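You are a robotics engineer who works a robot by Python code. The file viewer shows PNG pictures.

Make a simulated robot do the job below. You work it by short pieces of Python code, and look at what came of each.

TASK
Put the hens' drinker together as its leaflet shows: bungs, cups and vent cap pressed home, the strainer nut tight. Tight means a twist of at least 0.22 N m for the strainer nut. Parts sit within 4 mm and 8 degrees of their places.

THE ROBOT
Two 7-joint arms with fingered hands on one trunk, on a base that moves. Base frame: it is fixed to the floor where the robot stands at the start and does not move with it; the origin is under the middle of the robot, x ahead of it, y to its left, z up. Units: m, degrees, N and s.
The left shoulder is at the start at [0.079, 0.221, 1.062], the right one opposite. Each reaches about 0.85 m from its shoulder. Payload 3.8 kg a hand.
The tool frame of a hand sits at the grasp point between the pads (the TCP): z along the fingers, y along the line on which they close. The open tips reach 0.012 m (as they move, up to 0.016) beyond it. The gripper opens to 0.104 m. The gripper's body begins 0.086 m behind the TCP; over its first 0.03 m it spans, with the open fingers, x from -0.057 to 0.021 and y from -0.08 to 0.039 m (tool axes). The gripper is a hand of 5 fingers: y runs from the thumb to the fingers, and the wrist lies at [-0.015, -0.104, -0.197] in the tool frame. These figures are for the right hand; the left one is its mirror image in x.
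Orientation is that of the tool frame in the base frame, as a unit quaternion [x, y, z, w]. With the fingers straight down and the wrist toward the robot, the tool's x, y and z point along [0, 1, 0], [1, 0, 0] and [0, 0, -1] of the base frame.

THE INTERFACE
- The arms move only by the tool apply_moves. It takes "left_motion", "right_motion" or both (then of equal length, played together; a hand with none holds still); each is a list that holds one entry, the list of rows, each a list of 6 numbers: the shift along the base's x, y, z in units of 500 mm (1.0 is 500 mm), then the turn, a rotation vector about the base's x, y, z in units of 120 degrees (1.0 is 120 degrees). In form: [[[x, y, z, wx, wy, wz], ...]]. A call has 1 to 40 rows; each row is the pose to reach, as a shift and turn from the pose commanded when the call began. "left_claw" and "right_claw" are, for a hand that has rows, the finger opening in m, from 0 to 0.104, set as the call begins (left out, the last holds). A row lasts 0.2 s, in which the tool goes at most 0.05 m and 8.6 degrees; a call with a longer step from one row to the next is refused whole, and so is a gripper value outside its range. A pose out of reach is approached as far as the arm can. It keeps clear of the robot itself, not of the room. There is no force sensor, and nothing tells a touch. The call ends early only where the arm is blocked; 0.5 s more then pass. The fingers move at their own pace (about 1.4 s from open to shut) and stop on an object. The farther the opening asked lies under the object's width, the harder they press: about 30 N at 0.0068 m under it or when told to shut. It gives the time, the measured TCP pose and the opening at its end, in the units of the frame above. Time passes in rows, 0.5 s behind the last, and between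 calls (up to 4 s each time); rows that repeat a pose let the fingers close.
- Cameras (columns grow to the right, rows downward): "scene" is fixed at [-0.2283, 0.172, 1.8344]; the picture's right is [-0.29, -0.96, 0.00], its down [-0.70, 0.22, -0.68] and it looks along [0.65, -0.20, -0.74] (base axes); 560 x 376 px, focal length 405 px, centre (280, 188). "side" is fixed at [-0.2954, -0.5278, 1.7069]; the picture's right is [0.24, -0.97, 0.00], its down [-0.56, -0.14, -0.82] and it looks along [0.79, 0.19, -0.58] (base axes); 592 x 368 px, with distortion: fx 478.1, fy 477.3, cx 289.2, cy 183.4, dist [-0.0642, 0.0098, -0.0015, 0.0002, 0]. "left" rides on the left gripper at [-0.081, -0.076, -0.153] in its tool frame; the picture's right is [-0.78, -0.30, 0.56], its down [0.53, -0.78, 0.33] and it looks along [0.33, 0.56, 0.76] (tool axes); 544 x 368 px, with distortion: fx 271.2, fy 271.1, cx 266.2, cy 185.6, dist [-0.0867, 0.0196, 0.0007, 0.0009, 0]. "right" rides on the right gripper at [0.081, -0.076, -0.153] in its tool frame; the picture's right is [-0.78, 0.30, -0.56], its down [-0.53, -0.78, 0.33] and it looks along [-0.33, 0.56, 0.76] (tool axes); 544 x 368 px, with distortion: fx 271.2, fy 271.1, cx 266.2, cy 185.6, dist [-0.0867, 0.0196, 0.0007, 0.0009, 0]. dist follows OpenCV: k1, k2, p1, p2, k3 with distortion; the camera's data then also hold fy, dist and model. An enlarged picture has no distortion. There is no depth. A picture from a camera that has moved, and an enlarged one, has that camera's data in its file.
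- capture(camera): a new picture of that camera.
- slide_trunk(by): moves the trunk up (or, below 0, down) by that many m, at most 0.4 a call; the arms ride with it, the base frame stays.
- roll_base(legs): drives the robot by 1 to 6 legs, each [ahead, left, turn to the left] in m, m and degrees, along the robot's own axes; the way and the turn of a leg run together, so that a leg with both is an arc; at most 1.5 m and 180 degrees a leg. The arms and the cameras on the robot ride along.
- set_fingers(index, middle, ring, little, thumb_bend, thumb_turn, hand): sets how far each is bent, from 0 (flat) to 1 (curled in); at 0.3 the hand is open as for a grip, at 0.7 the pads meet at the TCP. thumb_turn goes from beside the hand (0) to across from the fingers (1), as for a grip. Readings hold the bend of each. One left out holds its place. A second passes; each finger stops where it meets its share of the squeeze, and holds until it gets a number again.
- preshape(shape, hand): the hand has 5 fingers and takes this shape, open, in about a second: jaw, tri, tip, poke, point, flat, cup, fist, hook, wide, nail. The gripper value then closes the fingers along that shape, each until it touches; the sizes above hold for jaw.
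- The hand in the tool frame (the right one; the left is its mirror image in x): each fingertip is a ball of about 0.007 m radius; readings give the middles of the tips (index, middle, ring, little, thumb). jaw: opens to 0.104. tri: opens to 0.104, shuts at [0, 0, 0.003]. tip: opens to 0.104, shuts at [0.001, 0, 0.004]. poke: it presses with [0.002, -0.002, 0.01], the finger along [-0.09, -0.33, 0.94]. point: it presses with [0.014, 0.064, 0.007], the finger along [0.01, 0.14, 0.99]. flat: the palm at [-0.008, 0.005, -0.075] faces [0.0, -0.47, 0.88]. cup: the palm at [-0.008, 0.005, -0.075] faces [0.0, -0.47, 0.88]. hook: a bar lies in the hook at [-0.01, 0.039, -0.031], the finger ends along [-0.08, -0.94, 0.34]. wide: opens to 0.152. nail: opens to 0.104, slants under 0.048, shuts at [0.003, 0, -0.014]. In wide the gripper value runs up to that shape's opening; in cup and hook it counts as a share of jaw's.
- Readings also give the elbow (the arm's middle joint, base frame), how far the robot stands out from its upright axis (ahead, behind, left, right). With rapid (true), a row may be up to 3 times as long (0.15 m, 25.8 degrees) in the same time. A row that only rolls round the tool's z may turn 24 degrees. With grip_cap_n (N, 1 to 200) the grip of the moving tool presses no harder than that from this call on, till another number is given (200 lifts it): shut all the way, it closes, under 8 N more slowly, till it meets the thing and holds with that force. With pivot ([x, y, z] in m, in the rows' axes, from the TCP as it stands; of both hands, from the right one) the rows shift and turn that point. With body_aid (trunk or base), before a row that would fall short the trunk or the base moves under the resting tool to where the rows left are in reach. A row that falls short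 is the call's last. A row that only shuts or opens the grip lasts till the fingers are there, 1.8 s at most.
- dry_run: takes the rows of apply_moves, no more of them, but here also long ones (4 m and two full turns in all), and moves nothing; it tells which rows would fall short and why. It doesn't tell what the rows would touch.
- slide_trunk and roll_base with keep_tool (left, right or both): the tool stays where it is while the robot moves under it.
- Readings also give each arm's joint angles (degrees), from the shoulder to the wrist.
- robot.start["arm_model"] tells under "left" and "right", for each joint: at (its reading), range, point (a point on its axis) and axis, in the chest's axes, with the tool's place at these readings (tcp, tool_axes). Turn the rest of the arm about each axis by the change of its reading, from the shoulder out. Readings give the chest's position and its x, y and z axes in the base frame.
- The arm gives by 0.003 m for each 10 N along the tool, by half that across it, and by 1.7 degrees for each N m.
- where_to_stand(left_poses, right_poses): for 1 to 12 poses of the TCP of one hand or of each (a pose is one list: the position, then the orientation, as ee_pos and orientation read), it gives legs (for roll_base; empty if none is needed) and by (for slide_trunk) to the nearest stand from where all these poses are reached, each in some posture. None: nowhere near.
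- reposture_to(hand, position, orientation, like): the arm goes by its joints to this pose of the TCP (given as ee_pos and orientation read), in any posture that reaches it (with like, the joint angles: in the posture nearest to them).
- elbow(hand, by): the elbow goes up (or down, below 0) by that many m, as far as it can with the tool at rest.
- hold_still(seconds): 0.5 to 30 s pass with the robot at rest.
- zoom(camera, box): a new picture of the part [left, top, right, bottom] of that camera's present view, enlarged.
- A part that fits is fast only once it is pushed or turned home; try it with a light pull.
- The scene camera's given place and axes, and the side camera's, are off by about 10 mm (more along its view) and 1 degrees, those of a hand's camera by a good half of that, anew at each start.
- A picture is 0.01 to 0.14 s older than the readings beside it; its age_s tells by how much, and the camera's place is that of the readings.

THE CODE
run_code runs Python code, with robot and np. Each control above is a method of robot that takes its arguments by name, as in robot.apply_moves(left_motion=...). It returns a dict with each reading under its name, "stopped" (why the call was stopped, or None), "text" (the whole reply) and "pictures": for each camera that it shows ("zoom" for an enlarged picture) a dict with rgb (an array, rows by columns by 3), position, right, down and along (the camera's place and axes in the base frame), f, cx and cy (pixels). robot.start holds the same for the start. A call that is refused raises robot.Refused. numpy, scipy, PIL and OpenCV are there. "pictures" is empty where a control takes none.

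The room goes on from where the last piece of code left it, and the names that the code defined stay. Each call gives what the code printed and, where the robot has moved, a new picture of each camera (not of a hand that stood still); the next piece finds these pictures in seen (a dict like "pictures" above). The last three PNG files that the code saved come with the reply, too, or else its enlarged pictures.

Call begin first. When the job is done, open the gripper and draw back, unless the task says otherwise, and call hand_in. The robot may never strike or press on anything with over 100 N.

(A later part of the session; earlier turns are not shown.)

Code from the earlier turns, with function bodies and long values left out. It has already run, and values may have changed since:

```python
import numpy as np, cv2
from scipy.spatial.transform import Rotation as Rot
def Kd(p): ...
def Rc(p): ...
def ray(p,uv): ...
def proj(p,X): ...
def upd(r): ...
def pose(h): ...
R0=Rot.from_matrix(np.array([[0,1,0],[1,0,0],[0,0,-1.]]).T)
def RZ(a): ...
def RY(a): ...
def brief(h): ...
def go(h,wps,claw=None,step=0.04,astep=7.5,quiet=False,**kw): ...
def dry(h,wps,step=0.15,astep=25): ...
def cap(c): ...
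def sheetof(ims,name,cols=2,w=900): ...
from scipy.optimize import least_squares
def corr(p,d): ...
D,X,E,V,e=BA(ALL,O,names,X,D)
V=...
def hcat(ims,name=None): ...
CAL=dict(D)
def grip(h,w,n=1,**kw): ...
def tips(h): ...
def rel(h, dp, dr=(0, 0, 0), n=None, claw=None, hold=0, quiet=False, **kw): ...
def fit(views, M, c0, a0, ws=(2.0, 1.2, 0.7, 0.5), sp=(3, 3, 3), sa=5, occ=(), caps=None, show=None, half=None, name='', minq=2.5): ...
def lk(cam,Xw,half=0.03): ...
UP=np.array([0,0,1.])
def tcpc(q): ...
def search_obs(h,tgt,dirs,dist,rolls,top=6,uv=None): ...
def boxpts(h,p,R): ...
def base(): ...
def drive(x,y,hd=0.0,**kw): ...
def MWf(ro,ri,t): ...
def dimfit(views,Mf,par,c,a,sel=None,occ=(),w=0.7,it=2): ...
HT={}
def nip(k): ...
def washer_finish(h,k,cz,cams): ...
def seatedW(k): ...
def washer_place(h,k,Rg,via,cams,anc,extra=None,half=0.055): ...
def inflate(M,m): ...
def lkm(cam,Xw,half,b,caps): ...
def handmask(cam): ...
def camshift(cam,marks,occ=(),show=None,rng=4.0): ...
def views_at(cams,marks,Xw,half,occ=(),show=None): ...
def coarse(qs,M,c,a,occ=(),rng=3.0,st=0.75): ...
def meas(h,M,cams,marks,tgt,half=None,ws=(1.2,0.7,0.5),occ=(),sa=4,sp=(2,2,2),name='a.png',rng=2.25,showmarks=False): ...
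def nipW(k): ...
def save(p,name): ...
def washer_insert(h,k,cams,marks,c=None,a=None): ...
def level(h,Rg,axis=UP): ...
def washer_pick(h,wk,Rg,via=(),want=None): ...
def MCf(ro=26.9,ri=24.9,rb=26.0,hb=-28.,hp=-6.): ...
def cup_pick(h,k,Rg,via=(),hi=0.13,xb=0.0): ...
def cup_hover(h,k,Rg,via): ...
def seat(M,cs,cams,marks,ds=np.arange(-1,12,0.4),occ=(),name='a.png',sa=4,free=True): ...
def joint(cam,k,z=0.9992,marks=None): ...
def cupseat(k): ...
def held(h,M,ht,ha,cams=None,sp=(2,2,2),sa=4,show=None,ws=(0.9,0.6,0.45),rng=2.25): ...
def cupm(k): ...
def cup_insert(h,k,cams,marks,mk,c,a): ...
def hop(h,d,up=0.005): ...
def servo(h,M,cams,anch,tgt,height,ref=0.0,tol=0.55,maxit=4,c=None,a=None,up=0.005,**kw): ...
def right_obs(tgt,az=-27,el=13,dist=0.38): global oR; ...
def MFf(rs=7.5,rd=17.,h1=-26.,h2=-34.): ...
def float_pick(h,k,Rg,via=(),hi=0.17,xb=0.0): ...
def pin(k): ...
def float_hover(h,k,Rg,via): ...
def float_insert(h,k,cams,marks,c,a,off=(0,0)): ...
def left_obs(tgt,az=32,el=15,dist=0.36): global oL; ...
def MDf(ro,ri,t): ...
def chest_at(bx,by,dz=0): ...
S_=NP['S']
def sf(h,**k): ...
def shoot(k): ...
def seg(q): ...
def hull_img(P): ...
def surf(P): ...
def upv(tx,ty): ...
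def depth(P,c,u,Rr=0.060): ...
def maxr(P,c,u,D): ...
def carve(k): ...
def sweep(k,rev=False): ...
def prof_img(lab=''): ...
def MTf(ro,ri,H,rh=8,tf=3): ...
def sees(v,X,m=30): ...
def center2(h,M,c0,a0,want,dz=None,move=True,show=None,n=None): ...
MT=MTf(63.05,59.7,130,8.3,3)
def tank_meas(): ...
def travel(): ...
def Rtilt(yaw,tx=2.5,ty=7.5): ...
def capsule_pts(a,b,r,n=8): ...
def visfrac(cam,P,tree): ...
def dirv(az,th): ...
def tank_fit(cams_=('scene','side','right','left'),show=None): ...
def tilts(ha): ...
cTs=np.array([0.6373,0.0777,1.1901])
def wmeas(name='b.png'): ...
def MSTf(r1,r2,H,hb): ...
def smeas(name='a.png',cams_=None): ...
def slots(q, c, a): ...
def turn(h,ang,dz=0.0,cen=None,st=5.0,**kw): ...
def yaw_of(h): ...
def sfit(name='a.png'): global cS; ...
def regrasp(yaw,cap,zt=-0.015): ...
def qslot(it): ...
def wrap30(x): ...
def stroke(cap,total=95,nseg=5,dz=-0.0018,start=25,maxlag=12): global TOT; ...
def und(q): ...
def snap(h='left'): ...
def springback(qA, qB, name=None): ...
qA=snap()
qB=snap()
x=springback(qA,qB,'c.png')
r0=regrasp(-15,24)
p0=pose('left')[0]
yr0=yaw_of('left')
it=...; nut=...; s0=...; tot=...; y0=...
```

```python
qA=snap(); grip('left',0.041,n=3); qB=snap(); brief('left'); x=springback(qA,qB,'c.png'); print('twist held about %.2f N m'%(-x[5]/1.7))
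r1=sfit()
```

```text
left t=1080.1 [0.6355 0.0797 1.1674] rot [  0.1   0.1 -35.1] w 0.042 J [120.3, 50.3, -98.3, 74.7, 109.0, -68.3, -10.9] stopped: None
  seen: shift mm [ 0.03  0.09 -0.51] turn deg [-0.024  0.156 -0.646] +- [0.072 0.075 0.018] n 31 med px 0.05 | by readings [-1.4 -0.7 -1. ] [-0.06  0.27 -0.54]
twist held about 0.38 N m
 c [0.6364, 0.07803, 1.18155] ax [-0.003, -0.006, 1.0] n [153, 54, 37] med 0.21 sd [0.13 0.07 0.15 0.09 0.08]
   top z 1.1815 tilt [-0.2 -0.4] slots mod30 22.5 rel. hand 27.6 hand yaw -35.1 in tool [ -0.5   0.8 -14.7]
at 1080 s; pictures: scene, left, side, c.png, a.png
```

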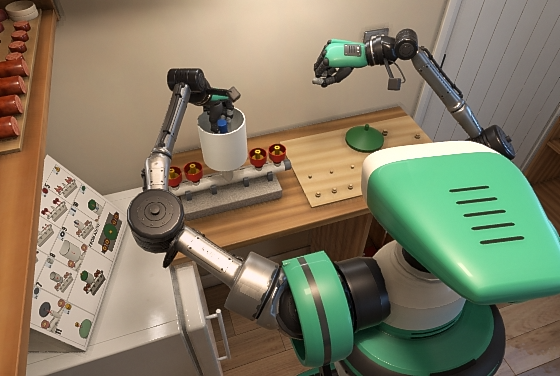

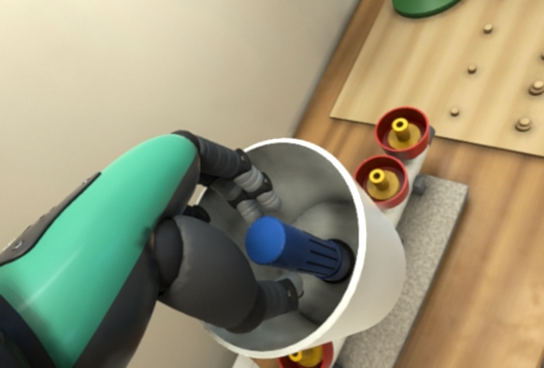

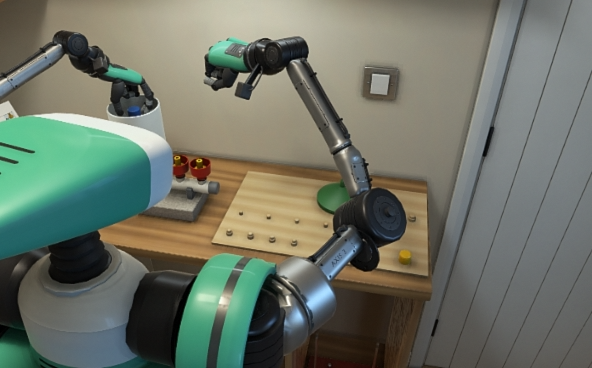

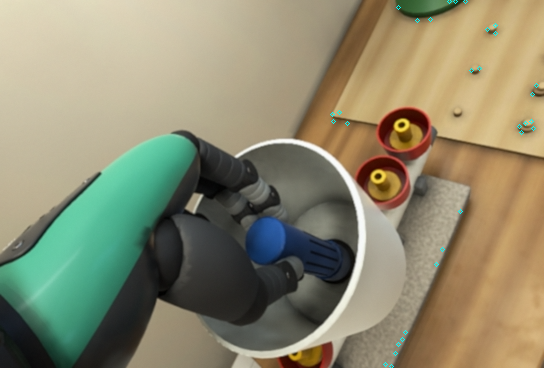

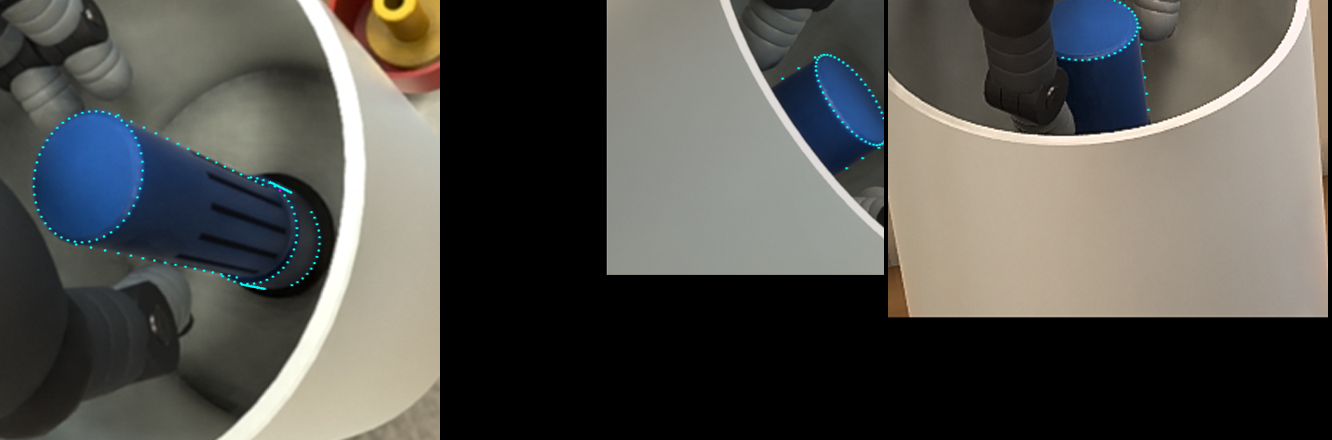

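```python
rel('left',[0,0,0.07],n=6)
def MLf(rk,hk,rc,ro,hc,H): return dict(prof=[(0,0),(rk,0),(rk,-hk),(rc,-hk),(ro,-hc),(ro,-H),(0,-H)],edges=[('c',rk-0.2,-1.0),('s',rk,-hk+1,rk,-2),('c',rk,-hk),('c',ro,-hc),('c',ro-0.2,-H+0.2)],half=0.075,mid=-40,gain=1.3)
cK=X['K'].copy()
vs=[v for v in V if sees(v,cK,60) and sees(v,cK-[0,0,0.05],120)]; print(len(vs)); sh=[]
parL=[7.5,17,9,67.5,56,66]
c,a=fit(vs,MLf(*parL),cK,UP,show=sh,ws=(3,2,1,0.7),sa=0.5); 
parL,c=dimfit(vs,MLf,parL,c,UP,w=2.5); parL,c=dimfit(vs,MLf,parL,c,UP,w=1.0); sh=[]
cK,a=fit(vs,MLf(*parL),c,UP,show=sh,ws=(1,0.7),sa=0.5)
sheetof(sh[:8],'a.png',4,440)
q=lk('side',cK-[0,0,0.035],0.055); q2=lk('scene',cK-[0,0,0.035],0.055); hcat([q['rgb'],q2['rgb']],'b.png')
```

```text
left t=1081.7 [0.6356 0.0789 1.2358] rot [  0.2   0.1 -35.2] w 0.042 J [127.3, 44.3, -98.1, 64.5, 113.0, -76.3, -13.2] stopped: None
12
 c [0.74717, -0.43196, 0.97749] ax [-0.007, 0.004, 1.0] n [153, 130, 127, 133, 143, 150, 148, 103, 136, 27, 132, 129] med 0.31 sd [0.07 0.05 0.07 0.04 0.06]
dims [ 7.2343 17.6583  9.     67.3734 54.728  67.0896] c [ 0.7473 -0.432   0.9772] med 0.07966323824195407
dims [ 7.2331 17.6591  9.     67.3744 54.7275 67.0864] c [ 0.7473 -0.432   0.9772] med 0.0781345633076639
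 c [0.7473, -0.43193, 0.97718] ax [0.001, 0.001, 1.0] n [152, 130, 126, 132, 144, 149, 149, 105, 136, 26, 130, 132] med 0.09 sd [0.04 0.03 0.04 0.03 0.04]
at 1082 s; pictures: scene, left, side, a.png, b.png
```

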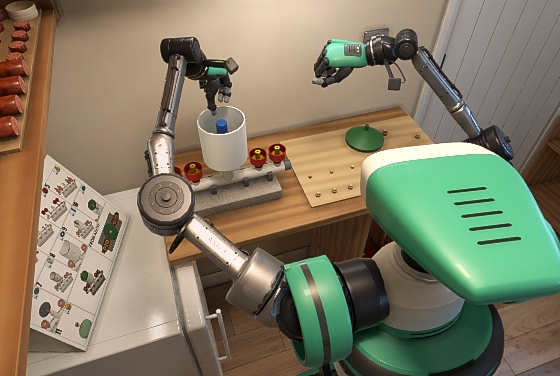

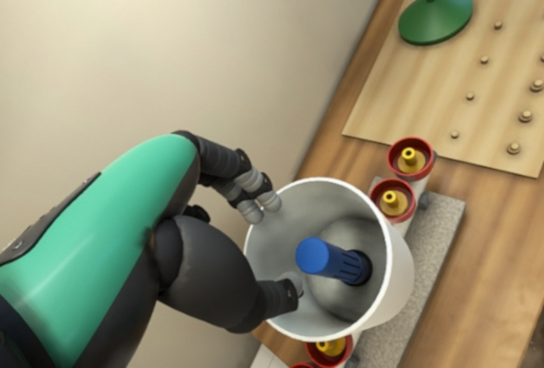

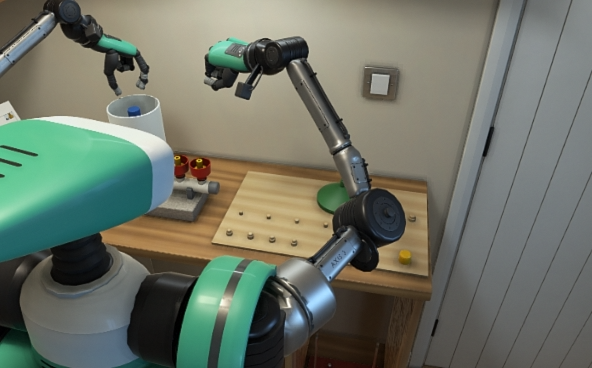

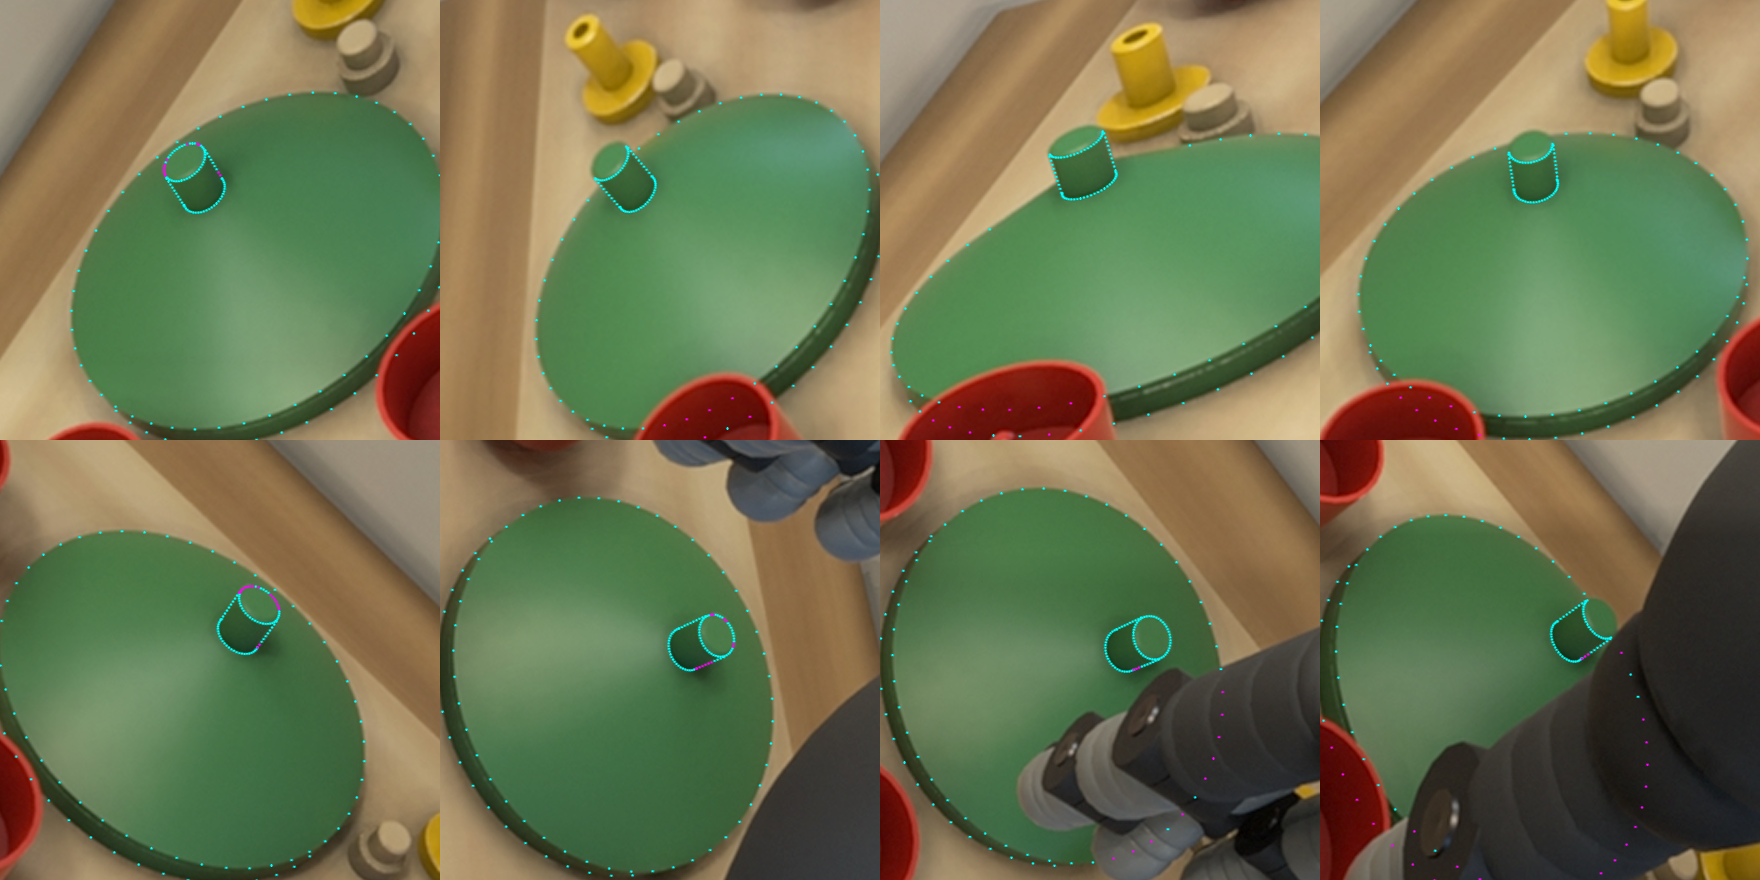

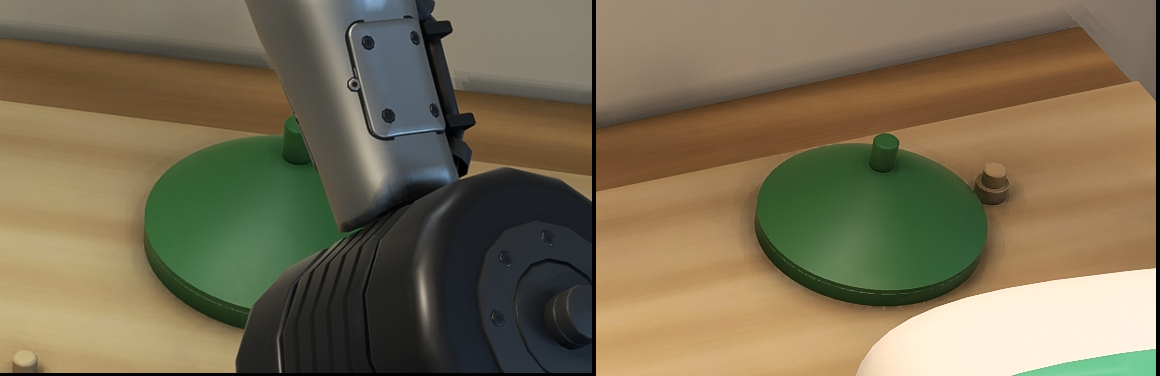

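```python
ML=MLf(*parL)
go('right',[([0.52,-0.28,1.25],RZ(35)*RY(-20)*R0)],quiet=True)
travel(); grip('left',0.032,grip_cap_n=14); drive(0.07,-0.54)
RgL=RZ(-20)*R0; wantL=np.array([0.0005,0.001,-0.0065])
wps=[(cK+[-0.03,0,0.15],RgL),(cK+[0,0,0.035],RgL,0.025)]
dry('left',wps+[(cK-[0,0,0.007],RgL)]); go('left',wps)
center2('left',ML,cK,UP,wantL,dz=-0.02); center2('left',ML,cK,UP,wantL); sh=[]
d=center2('left',ML,cK,UP,wantL,move=False,show=sh)
if np.abs(d).max()>0.0008: rel('left',d*0.7,n=1)
grip('left',0.0,grip_cap_n=14,n=2); tips('left')
HT['left']=held('left',ML,wantL,[0,0,-1],show=sh,ws=(2,1,0.6),rng=3)
rel('left',[0,0,0.02],n=4); tips('left')
HT['left']=held('left',ML,*HT['left'],show=sh,ws=(3,2,1,0.6),rng=3,sa=6); hcat([s['rgb'] for s in sh],'a.png')
```

```text
base [0.0752, -0.5428, -0.2] None L [0.5268, -0.3719, 1.2397] R [0.5102, -0.8438, 1.1568]
every row is in reach
left fingertips at the last pose, as now bent (base frame): [[0.767, -0.452, 0.966], [0.773, -0.435, 0.966], [0.75, -0.409, 1.025], [0.753, -0.398, 1.032], [0.726, -0.427, 0.968]]
left t=1094.1 [ 0.7513 -0.435   1.0098] rot [  0.4   0.2 -20.2] w 0.0335 J [108.1, 27.0, -108.5, 66.8, 91.8, -48.3, 22.5] stopped: None
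 c [0.74734, -0.43076, 0.97643] ax [0.001, 0.001, 1.0] n [127] med 0.11 sd [0.11 0.1  0.18 0.11 0.12]
  in tool [ 1.7137 -2.9569 34.1384] need [ -3.5002   2.8141 -40.601 ]
left t=1095.3 [ 0.746  -0.4329  0.9924] rot [  0.4   0.2 -20.2] w 0.0335 J [106.8, 28.2, -109.3, 68.9, 89.7, -46.5, 24.4] stopped: None
 c [0.74677, -0.43295, 0.97699] ax [0.001, 0.0, 1.0] n [126] med 0.10 sd [0.12 0.09 0.19 0.12 0.13]
  in tool [ 0.8854  2.2133 14.8791] need [  1.2056   0.079  -21.3829]
left t=1096.5 [ 0.7442 -0.4324  0.9711] rot [  0.4   0.2 -20.2] w 0.0335 J [106.7, 27.8, -112.1, 69.2, 89.9, -43.7, 25.4] stopped: None
 c [0.74666, -0.43163, 0.97709] ax [0.004, -0.001, 1.0] n [136] med 0.14 sd [0.14 0.11 0.2  0.14 0.16]
  in tool [ 0.9885  2.435  -6.8259] need [ 1.5168 -0.0382  0.3193]
left t=1097.0 [ 0.7471 -0.432   0.9716] rot [  0.4   0.2 -20.2] w 0.0335 J [106.6, 27.5, -111.8, 68.5, 90.2, -43.9, 24.9] stopped: None
tri 0.0065 [0.69, 0.7, 0.97, 0.98, 0.65, 1.0] [[-0.0094, 0.0078, 0.0038], [0.0091, 0.0072, 0.0034], [0.0247, -0.0076, -0.0581], [0.0362, -0.0087, -0.0648], [0.0003, -0.0146, 0.0024]]
 c [0.74827, -0.43152, 0.9766] ax [0.005, 0.006, 1.0] n [91] med 0.16 sd [0.21 0.18 0.35 0.21 0.2 ]
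  in tool mm [ 1.03  1.   -5.64] [ 0.0134 -0.0017 -0.9999]
left t=1100.2 [ 0.7469 -0.4328  0.9917] rot [  0.4   0.2 -20.2] w 0.0046 J [108.0, 27.8, -110.5, 68.7, 91.0, -46.2, 24.2] stopped: None
tri 0.0046 [0.69, 0.7, 1.0, 1.0, 0.65, 1.0] [[-0.0086, 0.0069, 0.0036], [0.0089, 0.006, 0.0048], [0.0251, -0.0037, -0.0663], [0.0372, -0.0047, -0.0713], [0.0003, -0.0146, 0.0024]]
 c [0.74906, -0.43207, 0.99832] ax [0.038, 0.011, 0.999] n [87] med 0.13 sd [0.16 0.16 0.25 0.17 0.18]
  in tool mm [ 1.08  1.33 -4.98] [ 0.0283  0.028  -0.9992]
at 1100 s; pictures: scene, right, left, side, a.png
```

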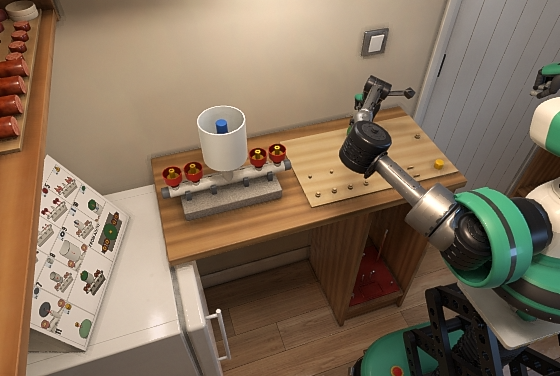

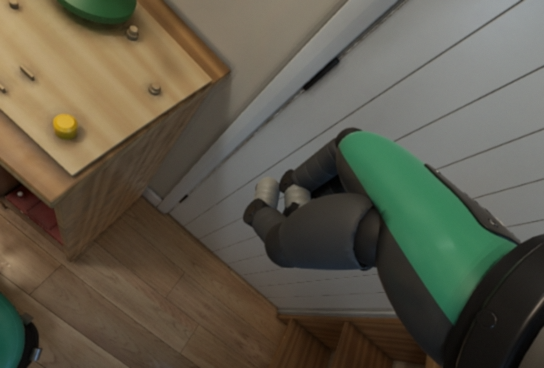

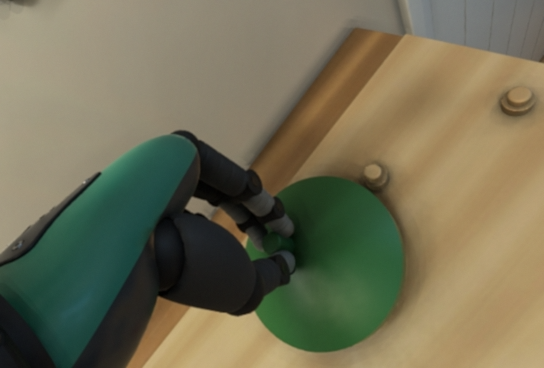

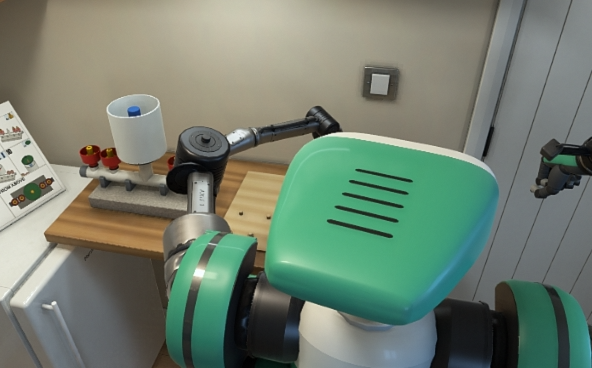

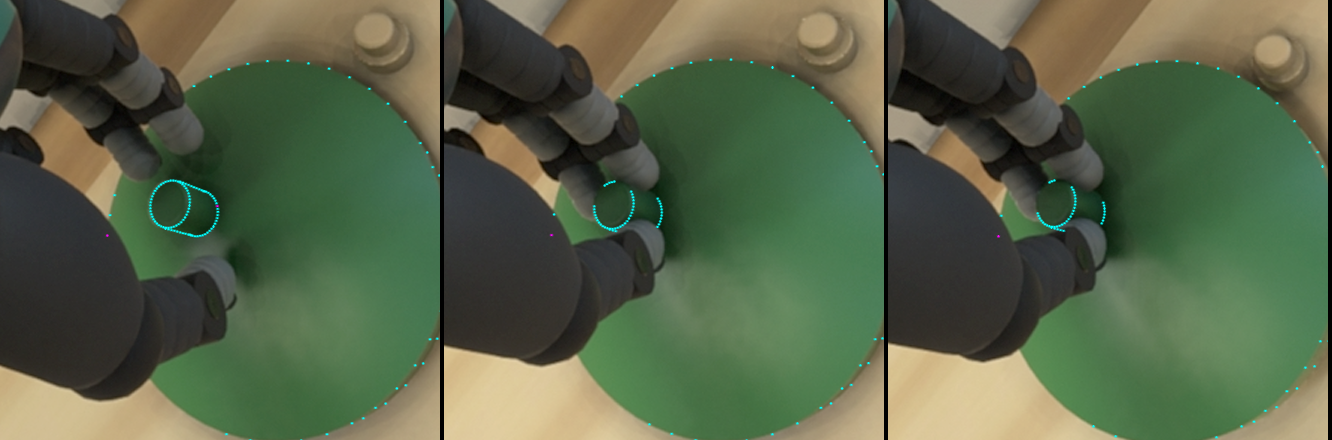

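```python
sh=[]
for k in range(2):
    for i in range(2):
        rel('left',[-0.02,0.015,0.01],n=2,quiet=True); rel('left',[0.02,-0.015,-0.01],n=2,quiet=True)
    tips('left'); HT['left']=held('left',ML,*HT['left'],show=sh,ws=(3,2,1,0.6),rng=3,sa=6)
hcat([s['rgb'] for s in sh],'a.png')
```

```text
tri 0.0044 [0.7, 0.7, 1.0, 1.0, 0.65, 1.0] [[-0.0077, 0.0082, 0.0042], [0.0077, 0.007, 0.0057], [0.0251, -0.0037, -0.0663], [0.0367, -0.0062, -0.0712], [0.0003, -0.0146, 0.0024]]
 c [0.7499, -0.43156, 0.99581] ax [0.071, 0.045, 0.996] n [91] med 0.12 sd [0.17 0.14 0.28 0.18 0.18]
  in tool mm [ 1.23  1.86 -5.27] [ 0.0717  0.0429 -0.9965]
tri 0.0047 [0.7, 0.7, 1.0, 1.0, 0.65, 1.0] [[-0.01, 0.0076, 0.0045], [0.01, 0.0059, 0.0037], [0.0251, -0.0037, -0.0663], [0.0367, -0.0062, -0.0712], [0.0013, -0.013, 0.0029]]
 c [0.75072, -0.43251, 0.99757] ax [0.074, 0.004, 0.997] n [98] med 0.12 sd [0.17 0.13 0.27 0.18 0.16]
  in tool mm [ 1.75  2.76 -5.09] [ 0.0315  0.0608 -0.9977]
at 1107 s; pictures: scene, side, a.png
```

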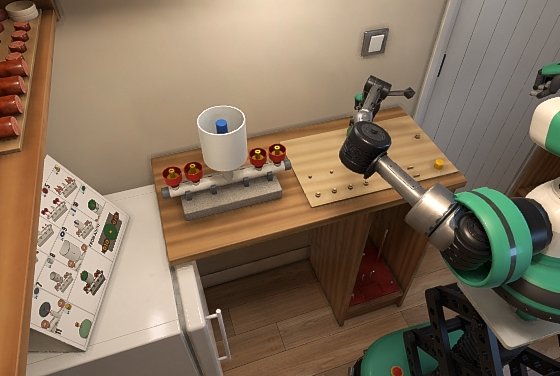

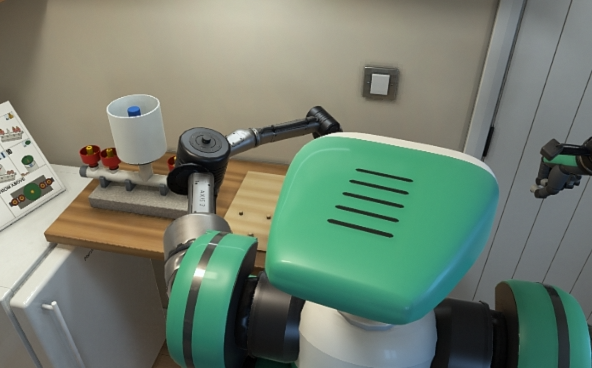

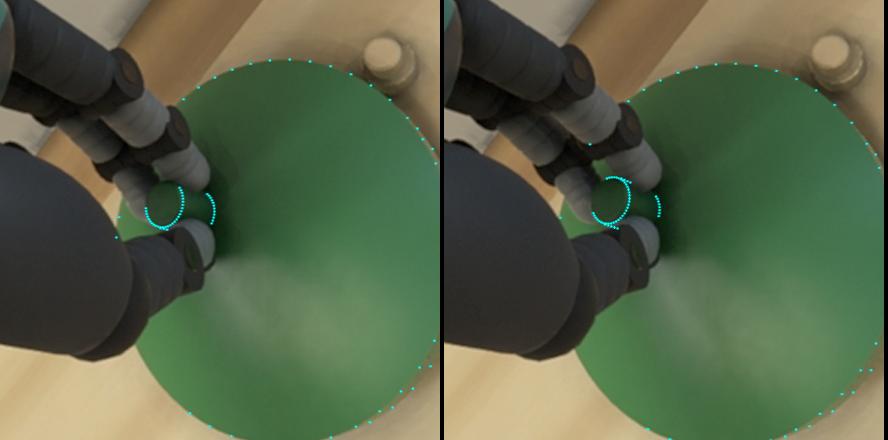

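```python
p,R=pose('left'); Rg=level('left',RZ(-20)*R0)
go('left',[(cK+[0,0,0.008]-Rg.apply(HT['left'][0]),Rg,0.005),(cK+[0,0,0.0003]-Rg.apply(HT['left'][0]),Rg,0.003)])
grip('left',0.032,n=2); rel('left',[0,0,0.004],(RgL*pose('left')[1].inv()).as_rotvec(degrees=True),n=2)
sh=[]; q=lk('left',cK-[0,0,0.04],0.09); q['caps']=q['caps']+handmask('left'); c0=coarse([q],ML,cK,UP,(),4,1.0); cK2,a=fit([q],ML,c0,UP,ws=(3,2,1,0.6),sp=(3,3,0.5),sa=1,show=sh)
cK2[2]=cK[2]; wantL=np.array([0.0005,0.001,-0.010])
center2('left',ML,cK2,UP,wantL); d=center2('left',ML,cK2,UP,wantL,move=False,show=sh)
if np.abs(d).max()>0.0008: rel('left',d*0.7,n=1)
grip('left',0.0,grip_cap_n=8,n=2); tips('left')
HT['left']=held('left',ML,wantL,[0,0,-1],show=sh,ws=(2,1,0.6),rng=3)
rel('left',[0,0,0.02],n=4); tips('left')
HT['left']=held('left',ML,*HT['left'],ws=(3,2,1,0.6),rng=3,sa=6)
for k in range(2):
    for i in range(2):
        rel('left',[-0.02,0.015,0.01],n=2,quiet=True); rel('left',[0.02,-0.015,-0.01],n=2,quiet=True)
    tips('left'); HT['left']=held('left',ML,*HT['left'],show=sh if k else None,ws=(3,2,1,0.6),rng=3,sa=6)
hcat([s['rgb'] for s in sh],'a.png')
```

```text
left t=1108.7 [ 0.7447 -0.4295  0.9737] rot [  1.   -3.7 -20. ] w 0.0054 J [107.9, 30.4, -114.0, 74.7, 83.0, -39.8, 32.1] stopped: None
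left t=1111.4 [ 0.7441 -0.43    0.978 ] rot [  0.   -0.2 -19.5] w 0.0322 J [107.0, 28.6, -111.7, 70.1, 89.2, -43.9, 26.5] stopped: None
 c [0.74589, -0.42861, 0.9784] ax [0.003, -0.002, 1.0] n [128] med 0.14 sd [0.15 0.12 0.26 0.13 0.18]
 c [0.74596, -0.42849, 0.97806] ax [0.002, 0.001, 1.0] n [130] med 0.14 sd [0.14 0.12 0.21 0.15 0.16]
  in tool [2.5722 1.0693 0.6913] need [  0.7978   1.9204 -10.6902]
left t=1112.2 [ 0.7458 -0.4281  0.9656] rot [  0.2  -0.2 -19.5] w 0.0322 J [105.8, 28.6, -111.9, 69.7, 88.4, -43.0, 26.6] stopped: None
 c [0.74693, -0.42871, 0.97654] ax [0.013, 0.006, 1.0] n [131] med 0.12 sd [0.17 0.11 0.25 0.18 0.16]
  in tool [  0.291    1.62   -10.0853] need [ 0.5139 -0.4049  0.0861]
tri 0.0091 [0.68, 0.67, 0.97, 0.98, 0.65, 1.0] [[-0.0087, 0.0085, 0.005], [0.0075, 0.0107, 0.0025], [0.0246, -0.007, -0.059], [0.0357, -0.0084, -0.0653], [-0.0002, -0.0169, 0.0025]]
 c [0.74415, -0.4265, 0.97708] ax [0.005, -0.002, 1.0] n [113] med 0.18 sd [0.21 0.18 0.36 0.17 0.25]
  in tool mm [ 0.36  0.09 -8.99] [ 0.0011  0.0124 -0.9999]
left t=1114.9 [ 0.745  -0.4277  0.9872] rot [  0.2  -0.2 -19.5] w 0.0042 J [107.3, 29.1, -110.6, 70.2, 89.3, -45.2, 25.9] stopped: None
tri 0.0042 [0.68, 0.7, 1.0, 1.0, 0.67, 1.0] [[-0.0083, 0.0068, 0.0048], [0.0096, 0.0084, 0.0031], [0.0253, -0.0029, -0.0647], [0.0373, -0.0053, -0.0702], [0.0007, -0.0131, 0.0026]]
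 c [0.74742, -0.42712, 0.99404] ax [0.062, -0.025, 0.998] n [88] med 0.16 sd [0.2  0.2  0.31 0.22 0.21]
  in tool mm [ 1.3   2.88 -7.44] [-0.0007  0.069  -0.9976]
tri 0.0056 [0.68, 0.7, 1.0, 1.0, 0.66, 1.0] [[-0.0082, 0.0084, 0.004], [0.0096, 0.0084, 0.0031], [0.0253, -0.0029, -0.0647], [0.0373, -0.0055, -0.0699], [-0.0006, -0.013, 0.0028]]
 c [0.74641, -0.42792, 0.99455] ax [0.06, -0.046, 0.997] n [96] med 0.11 sd [0.16 0.14 0.26 0.16 0.17]
  in tool mm [ 1.31  2.91 -7.7 ] [-0.0237  0.0734 -0.997 ]
tri 0.0055 [0.69, 0.7, 1.0, 1.0, 0.66, 1.0] [[-0.0082, 0.0084, 0.004], [0.0096, 0.0084, 0.0031], [0.0253, -0.0029, -0.0647], [0.0373, -0.0055, -0.0699], [0.0003, -0.0145, 0.0022]]
 c [0.7484, -0.4279, 0.99439] ax [0.049, -0.049, 0.998] n [89] med 0.12 sd [0.18 0.15 0.27 0.18 0.16]
  in tool mm [ 1.33  2.55 -7.55] [-0.0281  0.0648 -0.9975]
at 1122 s; pictures: scene, left, side, a.png
```

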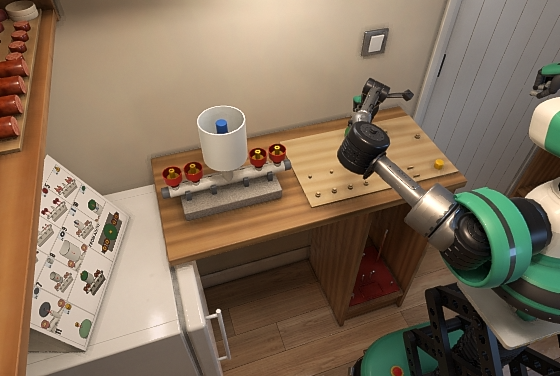

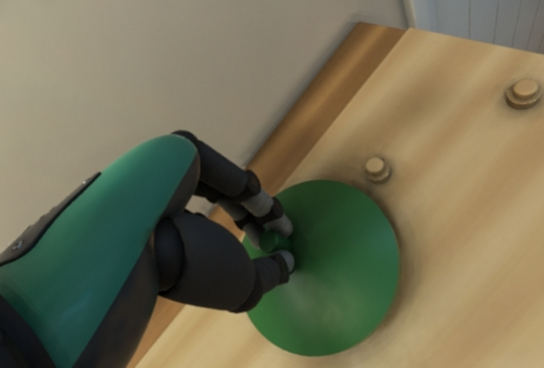

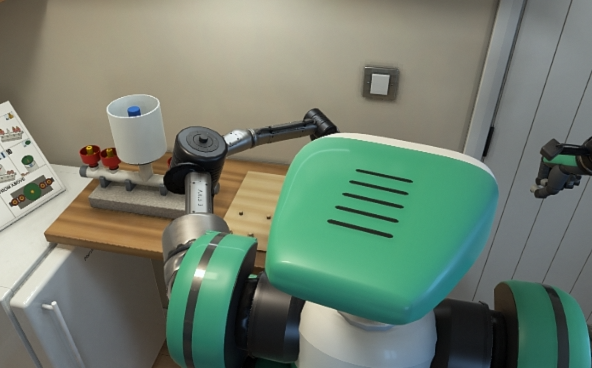

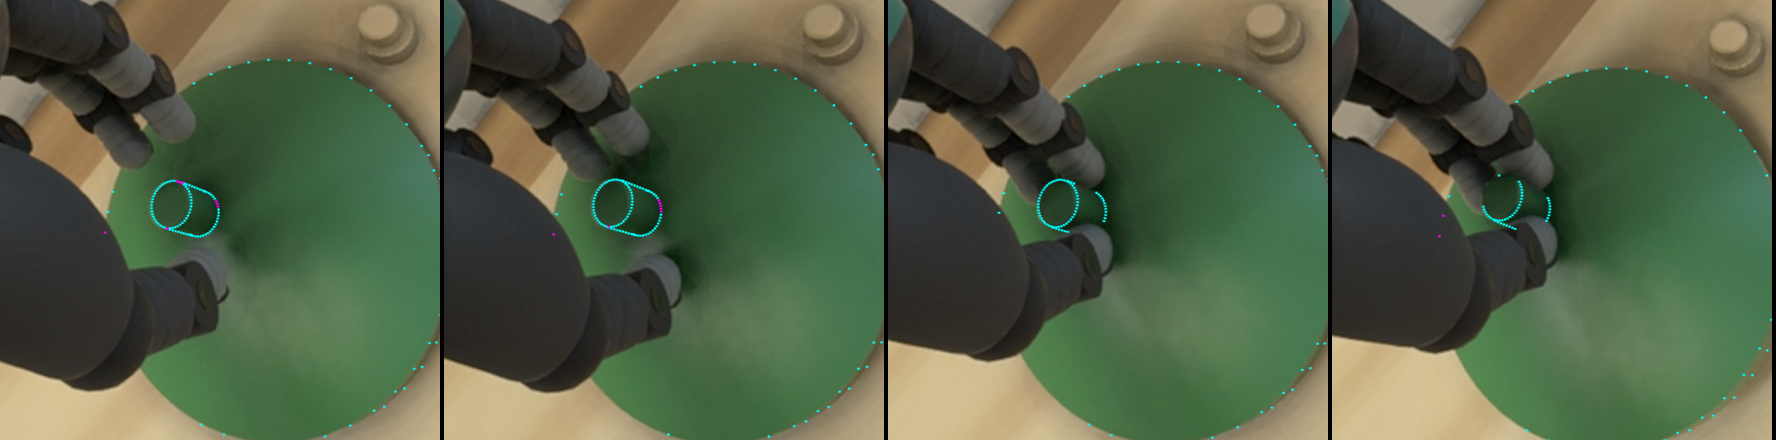

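```python
p,R=pose('left'); b=base()
wps=[(p+[-0.01,0,0.08],None,0.02),([b[0]+0.55,b[1]+0.16,1.285],RZ(-25)*R0,0.03)]
go('left',wps); tips('left'); drive(0.03,-0.17); tips('left')
HT['left']=held('left',ML,*HT['left'],ws=(3,2,1,0.6),rng=3,sa=6)
Rg=level('left',RZ(-25)*R0); seatL=np.r_[cTs[:2],1.190]; pL_=seatL+[0,0,0.067+0.015]-Rg.apply(HT['left'][0])
go('left',[(pL_+[0,0,0.015],Rg,0.015),(pL_,Rg,0.006)])
oR=search_obs('right',seatL,[(-55,0),(-50,5),(-60,0)],0.40,[-55,-70])[0]
go('right',[([0.47,-0.33,1.2],RZ(40)*RY(-25)*R0),(oR[4]+[-0.02,-0.04,0.0],oR[5]),(oR[4],oR[5],0.02)])
MTo=dict(MT); MTo['edges']=[('s',63.05,-126,63.05,-12),('c',62.8,-129.8),('c',62.95,-0.1)]
TANKo=(MTo,cTs.copy(),UP)
cams=('left','right','scene','side'); marks=[TANKo,cupm('N3'),cupm('N4')]; VERB=True
qa,c,a=meas('left',ML,cams,marks,seatL,rng=3,showmarks=True,ws=(2,1.2,0.7,0.5)); print('skirt-rim',((c-a*0.067-seatL)*1000).round(2)); VERB=False
```

```text
left t=1125.4 [ 0.6258 -0.3845  1.2847] rot [  0.1   0.2 -24.9] w 0.0055 J [135.6, 41.0, -97.9, 79.1, 106.8, -78.1, 15.5] stopped: None
tri 0.0055 [0.69, 0.7, 1.0, 1.0, 0.66, 1.0] [[-0.0092, 0.0058, 0.0047], [0.0096, 0.0084, 0.0031], [0.0253, -0.0029, -0.0647], [0.0373, -0.0055, -0.0699], [0.0012, -0.0142, 0.0034]]
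base [0.0247, -0.1711, -0.4] None L [0.5779, -0.0165, 1.285] R [0.4632, -0.4787, 1.1546]
tri 0.0051 [0.68, 0.7, 1.0, 1.0, 0.66, 1.0] [[-0.0089, 0.0065, 0.0051], [0.0085, 0.0083, 0.0039], [0.0253, -0.0029, -0.0647], [0.0373, -0.0055, -0.0699], [0.001, -0.0143, 0.0032]]
 c [0.58187, -0.01554, 1.2911] ax [0.039, -0.068, 0.997] n [83] med 0.11 sd [0.22 0.17 0.39 0.2  0.21]
  in tool mm [ 0.52  2.26 -7.55] [-0.0441  0.0579 -0.9973]
left t=1131.3 [0.6353 0.0789 1.2645] rot [ -3.2  -2.7 -25. ] w 0.0052 J [128.2, 45.2, -96.1, 65.7, 108.1, -74.8, -1.4] stopped: None
0 m39 az-60 el0 roll-55 [ 0.5926 -0.1596  1.1943] [ 59.  35. -37. 105.  90. -34. -44.] zmin 1.151 near 0.220 elbow [ 0.28 -0.55  1.06] turn 80
1 m37 az-60 el0 roll-70 [ 0.5893 -0.1577  1.2148] [ 62.  36. -39. 107.  87. -35. -53.] zmin 1.170 near 0.220 elbow [ 0.28 -0.55  1.07] turn 88
2 m31 az-55 el0 roll-55 [ 0.5721 -0.1548  1.1943] [ 65.  44. -48. 113.  74. -25. -20.] zmin 1.151 near 0.220 elbow [ 0.27 -0.58  1.09] turn 77
3 m29 az-55 el0 roll-70 [ 0.5689 -0.1526  1.2148] [ 68.  44. -49. 115.  70. -27. -29.] zmin 1.170 near 0.220 elbow [ 0.27 -0.58  1.1 ] turn 85
4 m26 az-50 el5 roll-55 [ 0.5529 -0.1473  1.2141] [ 71.  43. -49. 118.  57. -36.   1.] zmin 1.175 near 0.220 elbow [ 0.28 -0.58  1.11] turn 70
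5 m25 az-50 el5 roll-70 [ 0.5511 -0.1434  1.2346] [ 76.  42. -51. 119.  57. -38. -10.] zmin 1.194 near 0.220 elbow [ 0.29 -0.57  1.13] turn 79
right t=1134.8 [ 0.5897 -0.1589  1.1942] rot [ 10.6 -60.   66.6] w 0.0956 J [64.8, 40.1, -44.9, 105.0, 95.4, -28.7, -43.2] stopped: None
 shift left [ 0.16  1.19 -0.45] n [12, 97, 136] med 0.08
 shift right [ 2.09 -0.6   0.08] n [84, 157, 166] med 0.15
 shift scene [0.16 0.01 0.54] n [80, 154, 155] med 0.12
 shift side [0.1  0.04 0.4 ] n [49, 116, 167] med 0.13
 c [0.638, 0.07904, 1.2723] ax [0.008, -0.003, 1.0] n [90, 62, 89, 95] med 0.18 sd [0.08 0.09 0.08 0.07 0.09]
 in tool [ 1.29  2.57 -7.44] part-target mm [ 0.7   1.34 82.3 ] tilt [ 0.4 -0.2]
skirt-rim [ 0.19  1.54 15.3 ]
at 1135 s; pictures: scene, right, left, side, a.png
```

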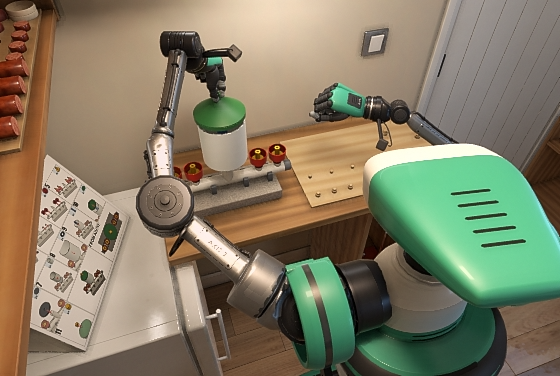

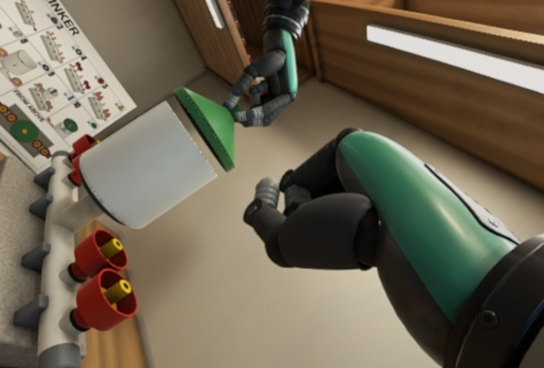

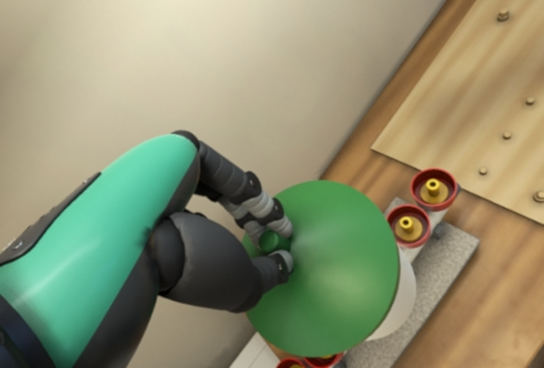

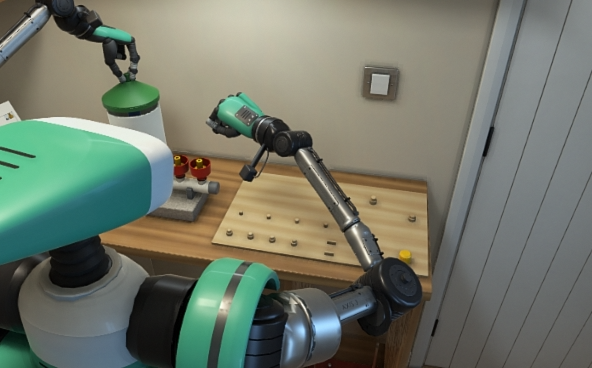

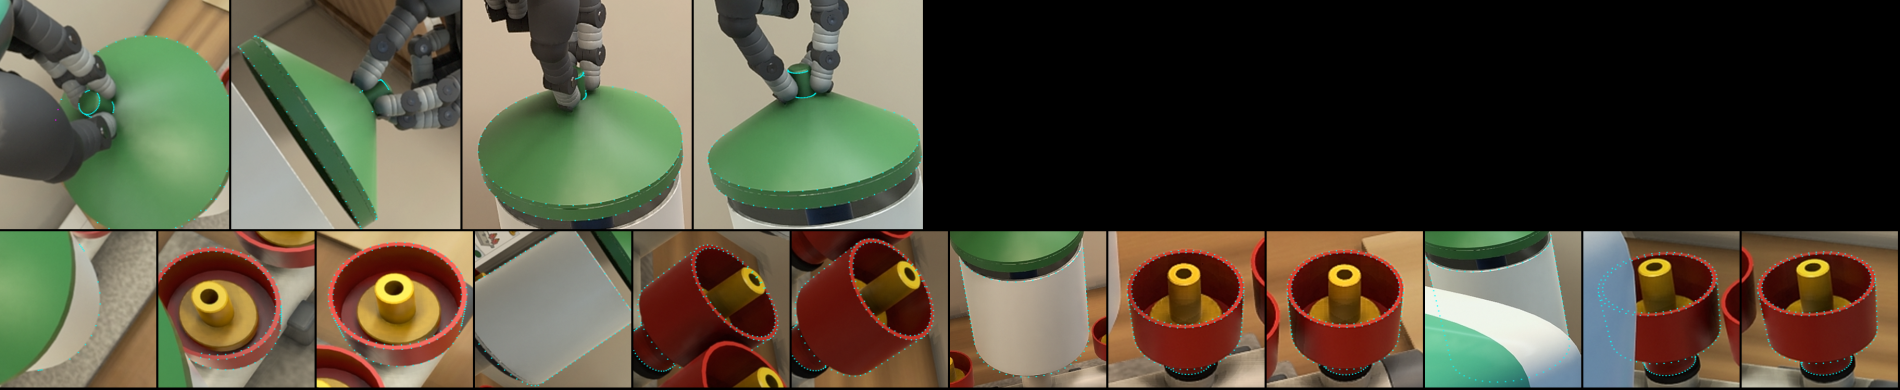

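```python
def lid_meas(name='a.png'):
    qa,c,a=meas('left',ML,cams,marks,seatL,rng=2.25,ws=(1.5,0.9,0.5),name=name)
    qt=views_at(cams[1:],marks,cTs-[0,0,0.04],0.095,occ=[(ML,c,a)])
    ct,at=fit(qt,MTo,cTs,UP,occ=[(inflate(ML,1),c,a)],ws=(1.5,0.9,0.5),sa=1)
    e=(c-a*0.067-np.r_[ct[:2],1.190])*1000; print('  skirt-rim',e.round(2)); return qa,c,a,e
rel('left',[-0.0002,-0.0015,-0.012],n=4)
qa,c,a,e=lid_meas()
for k in range(2):
    if np.linalg.norm(e[:2])<0.55: break
    hop('left',np.r_[-0.85*e[:2],3-e[2]]/1000,0.004); qa,c,a,e=lid_meas()
```

```text
left t=1136.1 [0.6361 0.0761 1.2521] rot [ -3.2  -2.7 -25. ] w 0.0058 J [127.4, 46.3, -96.0, 67.9, 107.5, -73.7, -0.5] stopped: None
 c [0.63766, 0.07714, 1.25956] ax [0.007, 0.015, 1.0] n [102, 64, 89, 96] med 0.14 sd [0.08 0.07 0.07 0.07 0.08]
 in tool [ 1.11  2.1  -7.73] part-target mm [ 0.36 -0.56 69.56] tilt [0.4 0.9]
 c [0.63722, 0.07763, 1.19116] ax [-0.0, 0.001, 1.0] n [78, 45, 24] med 0.08 sd [0.15 0.11 0.16 0.13 0.08]
  skirt-rim [-0.04 -1.49  2.57]
 c [0.63867, 0.07882, 1.26009] ax [-0.001, 0.004, 1.0] n [88, 65, 89, 95] med 0.17 sd [0.09 0.07 0.07 0.08 0.07]
 in tool [ 1.12  2.02 -7.32] part-target mm [ 1.37  1.12 70.09] tilt [-0.   0.2]
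 c [0.63702, 0.07755, 1.19094] ax [-0.003, -0.0, 1.0] n [73, 45, 30] med 0.07 sd [0.17 0.14 0.11 0.13 0.09]
  skirt-rim [1.69 0.99 3.09]
 c [0.63664, 0.07838, 1.26068] ax [-0.001, 0.004, 1.0] n [86, 67, 88, 96] med 0.18 sd [0.1  0.08 0.08 0.09 0.08]
 in tool [ 0.98  2.04 -7.44] part-target mm [-0.66  0.68 70.68] tilt [-0.1  0.3]
 c [0.6371, 0.07759, 1.191] ax [-0.001, 0.0, 1.0] n [78, 45, 25] med 0.08 sd [0.19 0.12 0.12 0.13 0.08]
  skirt-rim [-0.36  0.5   3.69]
at 1138 s; pictures: scene, left, side, a.png
```

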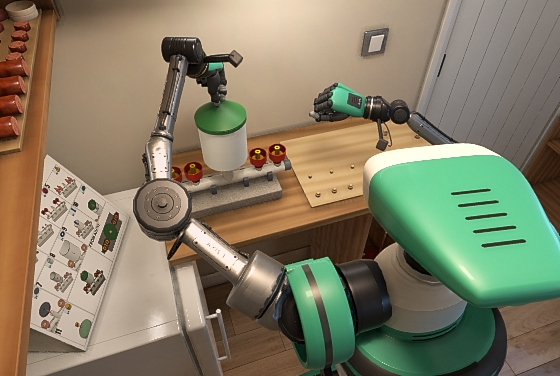

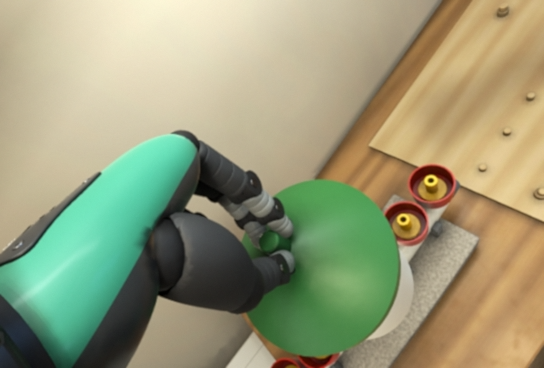

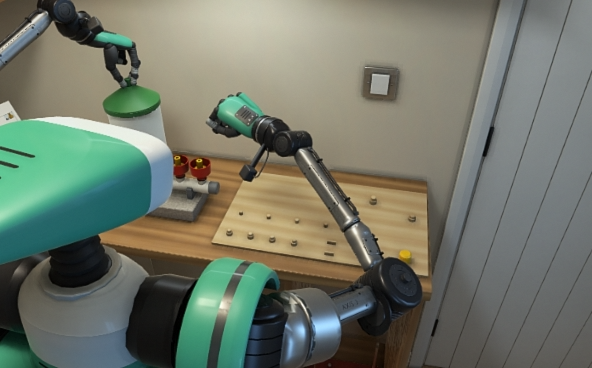

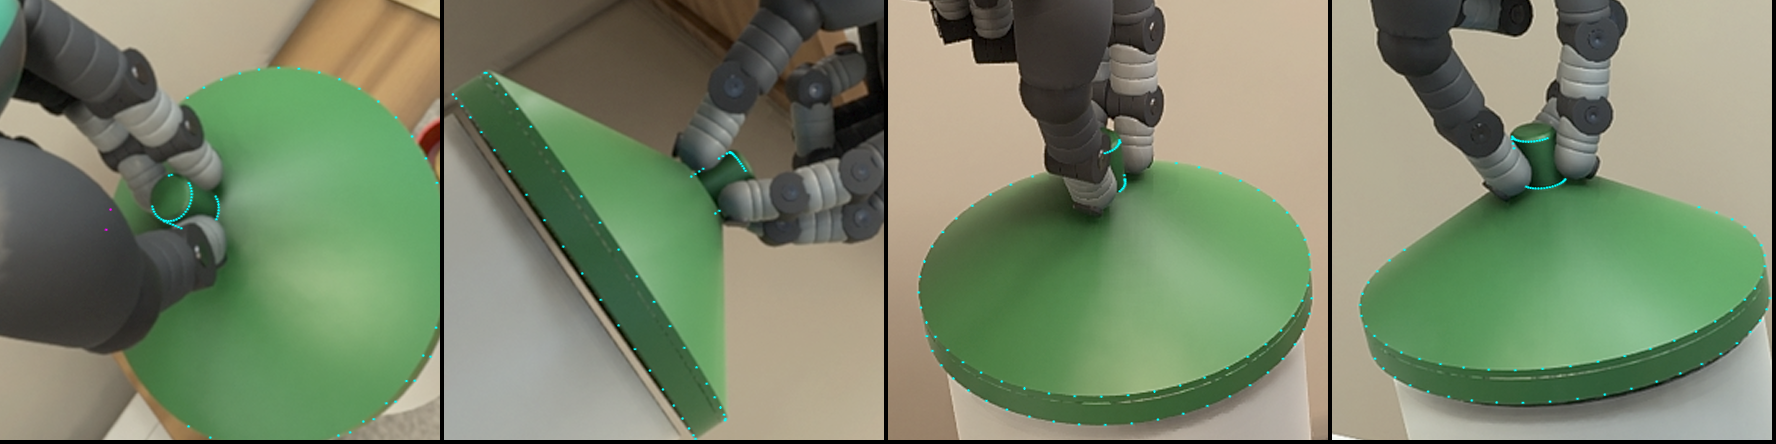

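```python
rel('left',[0.0002,-0.0002,-0.008],n=5); qa,c,a,e=lid_meas()
if e[2]<-2.5 and np.degrees(np.linalg.norm(a[:2]))<2:
    rel('left',[0,0,-0.006],n=4); qa,c,a,e=lid_meas(); tips('left')
```

```text
left t=1139.7 [0.6338 0.0779 1.2444] rot [ -3.2  -2.7 -24.9] w 0.0057 J [127.9, 47.2, -97.7, 69.4, 108.1, -72.4, -0.3] stopped: None
 c [0.63696, 0.07869, 1.25255] ax [-0.0, 0.005, 1.0] n [84, 68, 87, 94] med 0.17 sd [0.11 0.08 0.08 0.08 0.07]
 in tool [ 0.88  2.05 -7.21] part-target mm [-0.34  0.99 62.55] tilt [-0.   0.3]
 c [0.63711, 0.07757, 1.19099] ax [-0.001, -0.0, 1.0] n [55, 42, 22] med 0.07 sd [0.24 0.15 0.16 0.16 0.1 ]
  skirt-rim [-0.13  0.82 -4.45]
left t=1140.8 [0.6348 0.0781 1.2391] rot [ -3.3  -2.8 -24.9] w 0.0057 J [127.4, 47.8, -97.7, 70.7, 107.7, -71.6, 0.3] stopped: None
 c [0.63622, 0.07659, 1.24766] ax [0.001, 0.0, 1.0] n [94, 67, 91, 94] med 0.15 sd [0.1  0.08 0.09 0.09 0.09]
 in tool [ 1.17  2.15 -7.61] part-target mm [-1.08 -1.11 57.66] tilt [0. 0.]
 c [0.63702, 0.07755, 1.19092] ax [-0.002, -0.0, 1.0] n [53, 41, 19] med 0.07 sd [0.3  0.17 0.18 0.2  0.11]
  skirt-rim [-0.84 -0.98 -9.34]
tri 0.0057 [0.69, 0.7, 1.0, 1.0, 0.66, 1.0] [[-0.0089, 0.0077, 0.004], [0.0086, 0.0074, 0.0029], [0.0253, -0.0029, -0.0647], [0.0373, -0.0055, -0.0699], [0.0008, -0.0141, 0.0034]]
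at 1141 s; pictures: scene, left, side, a.png
```

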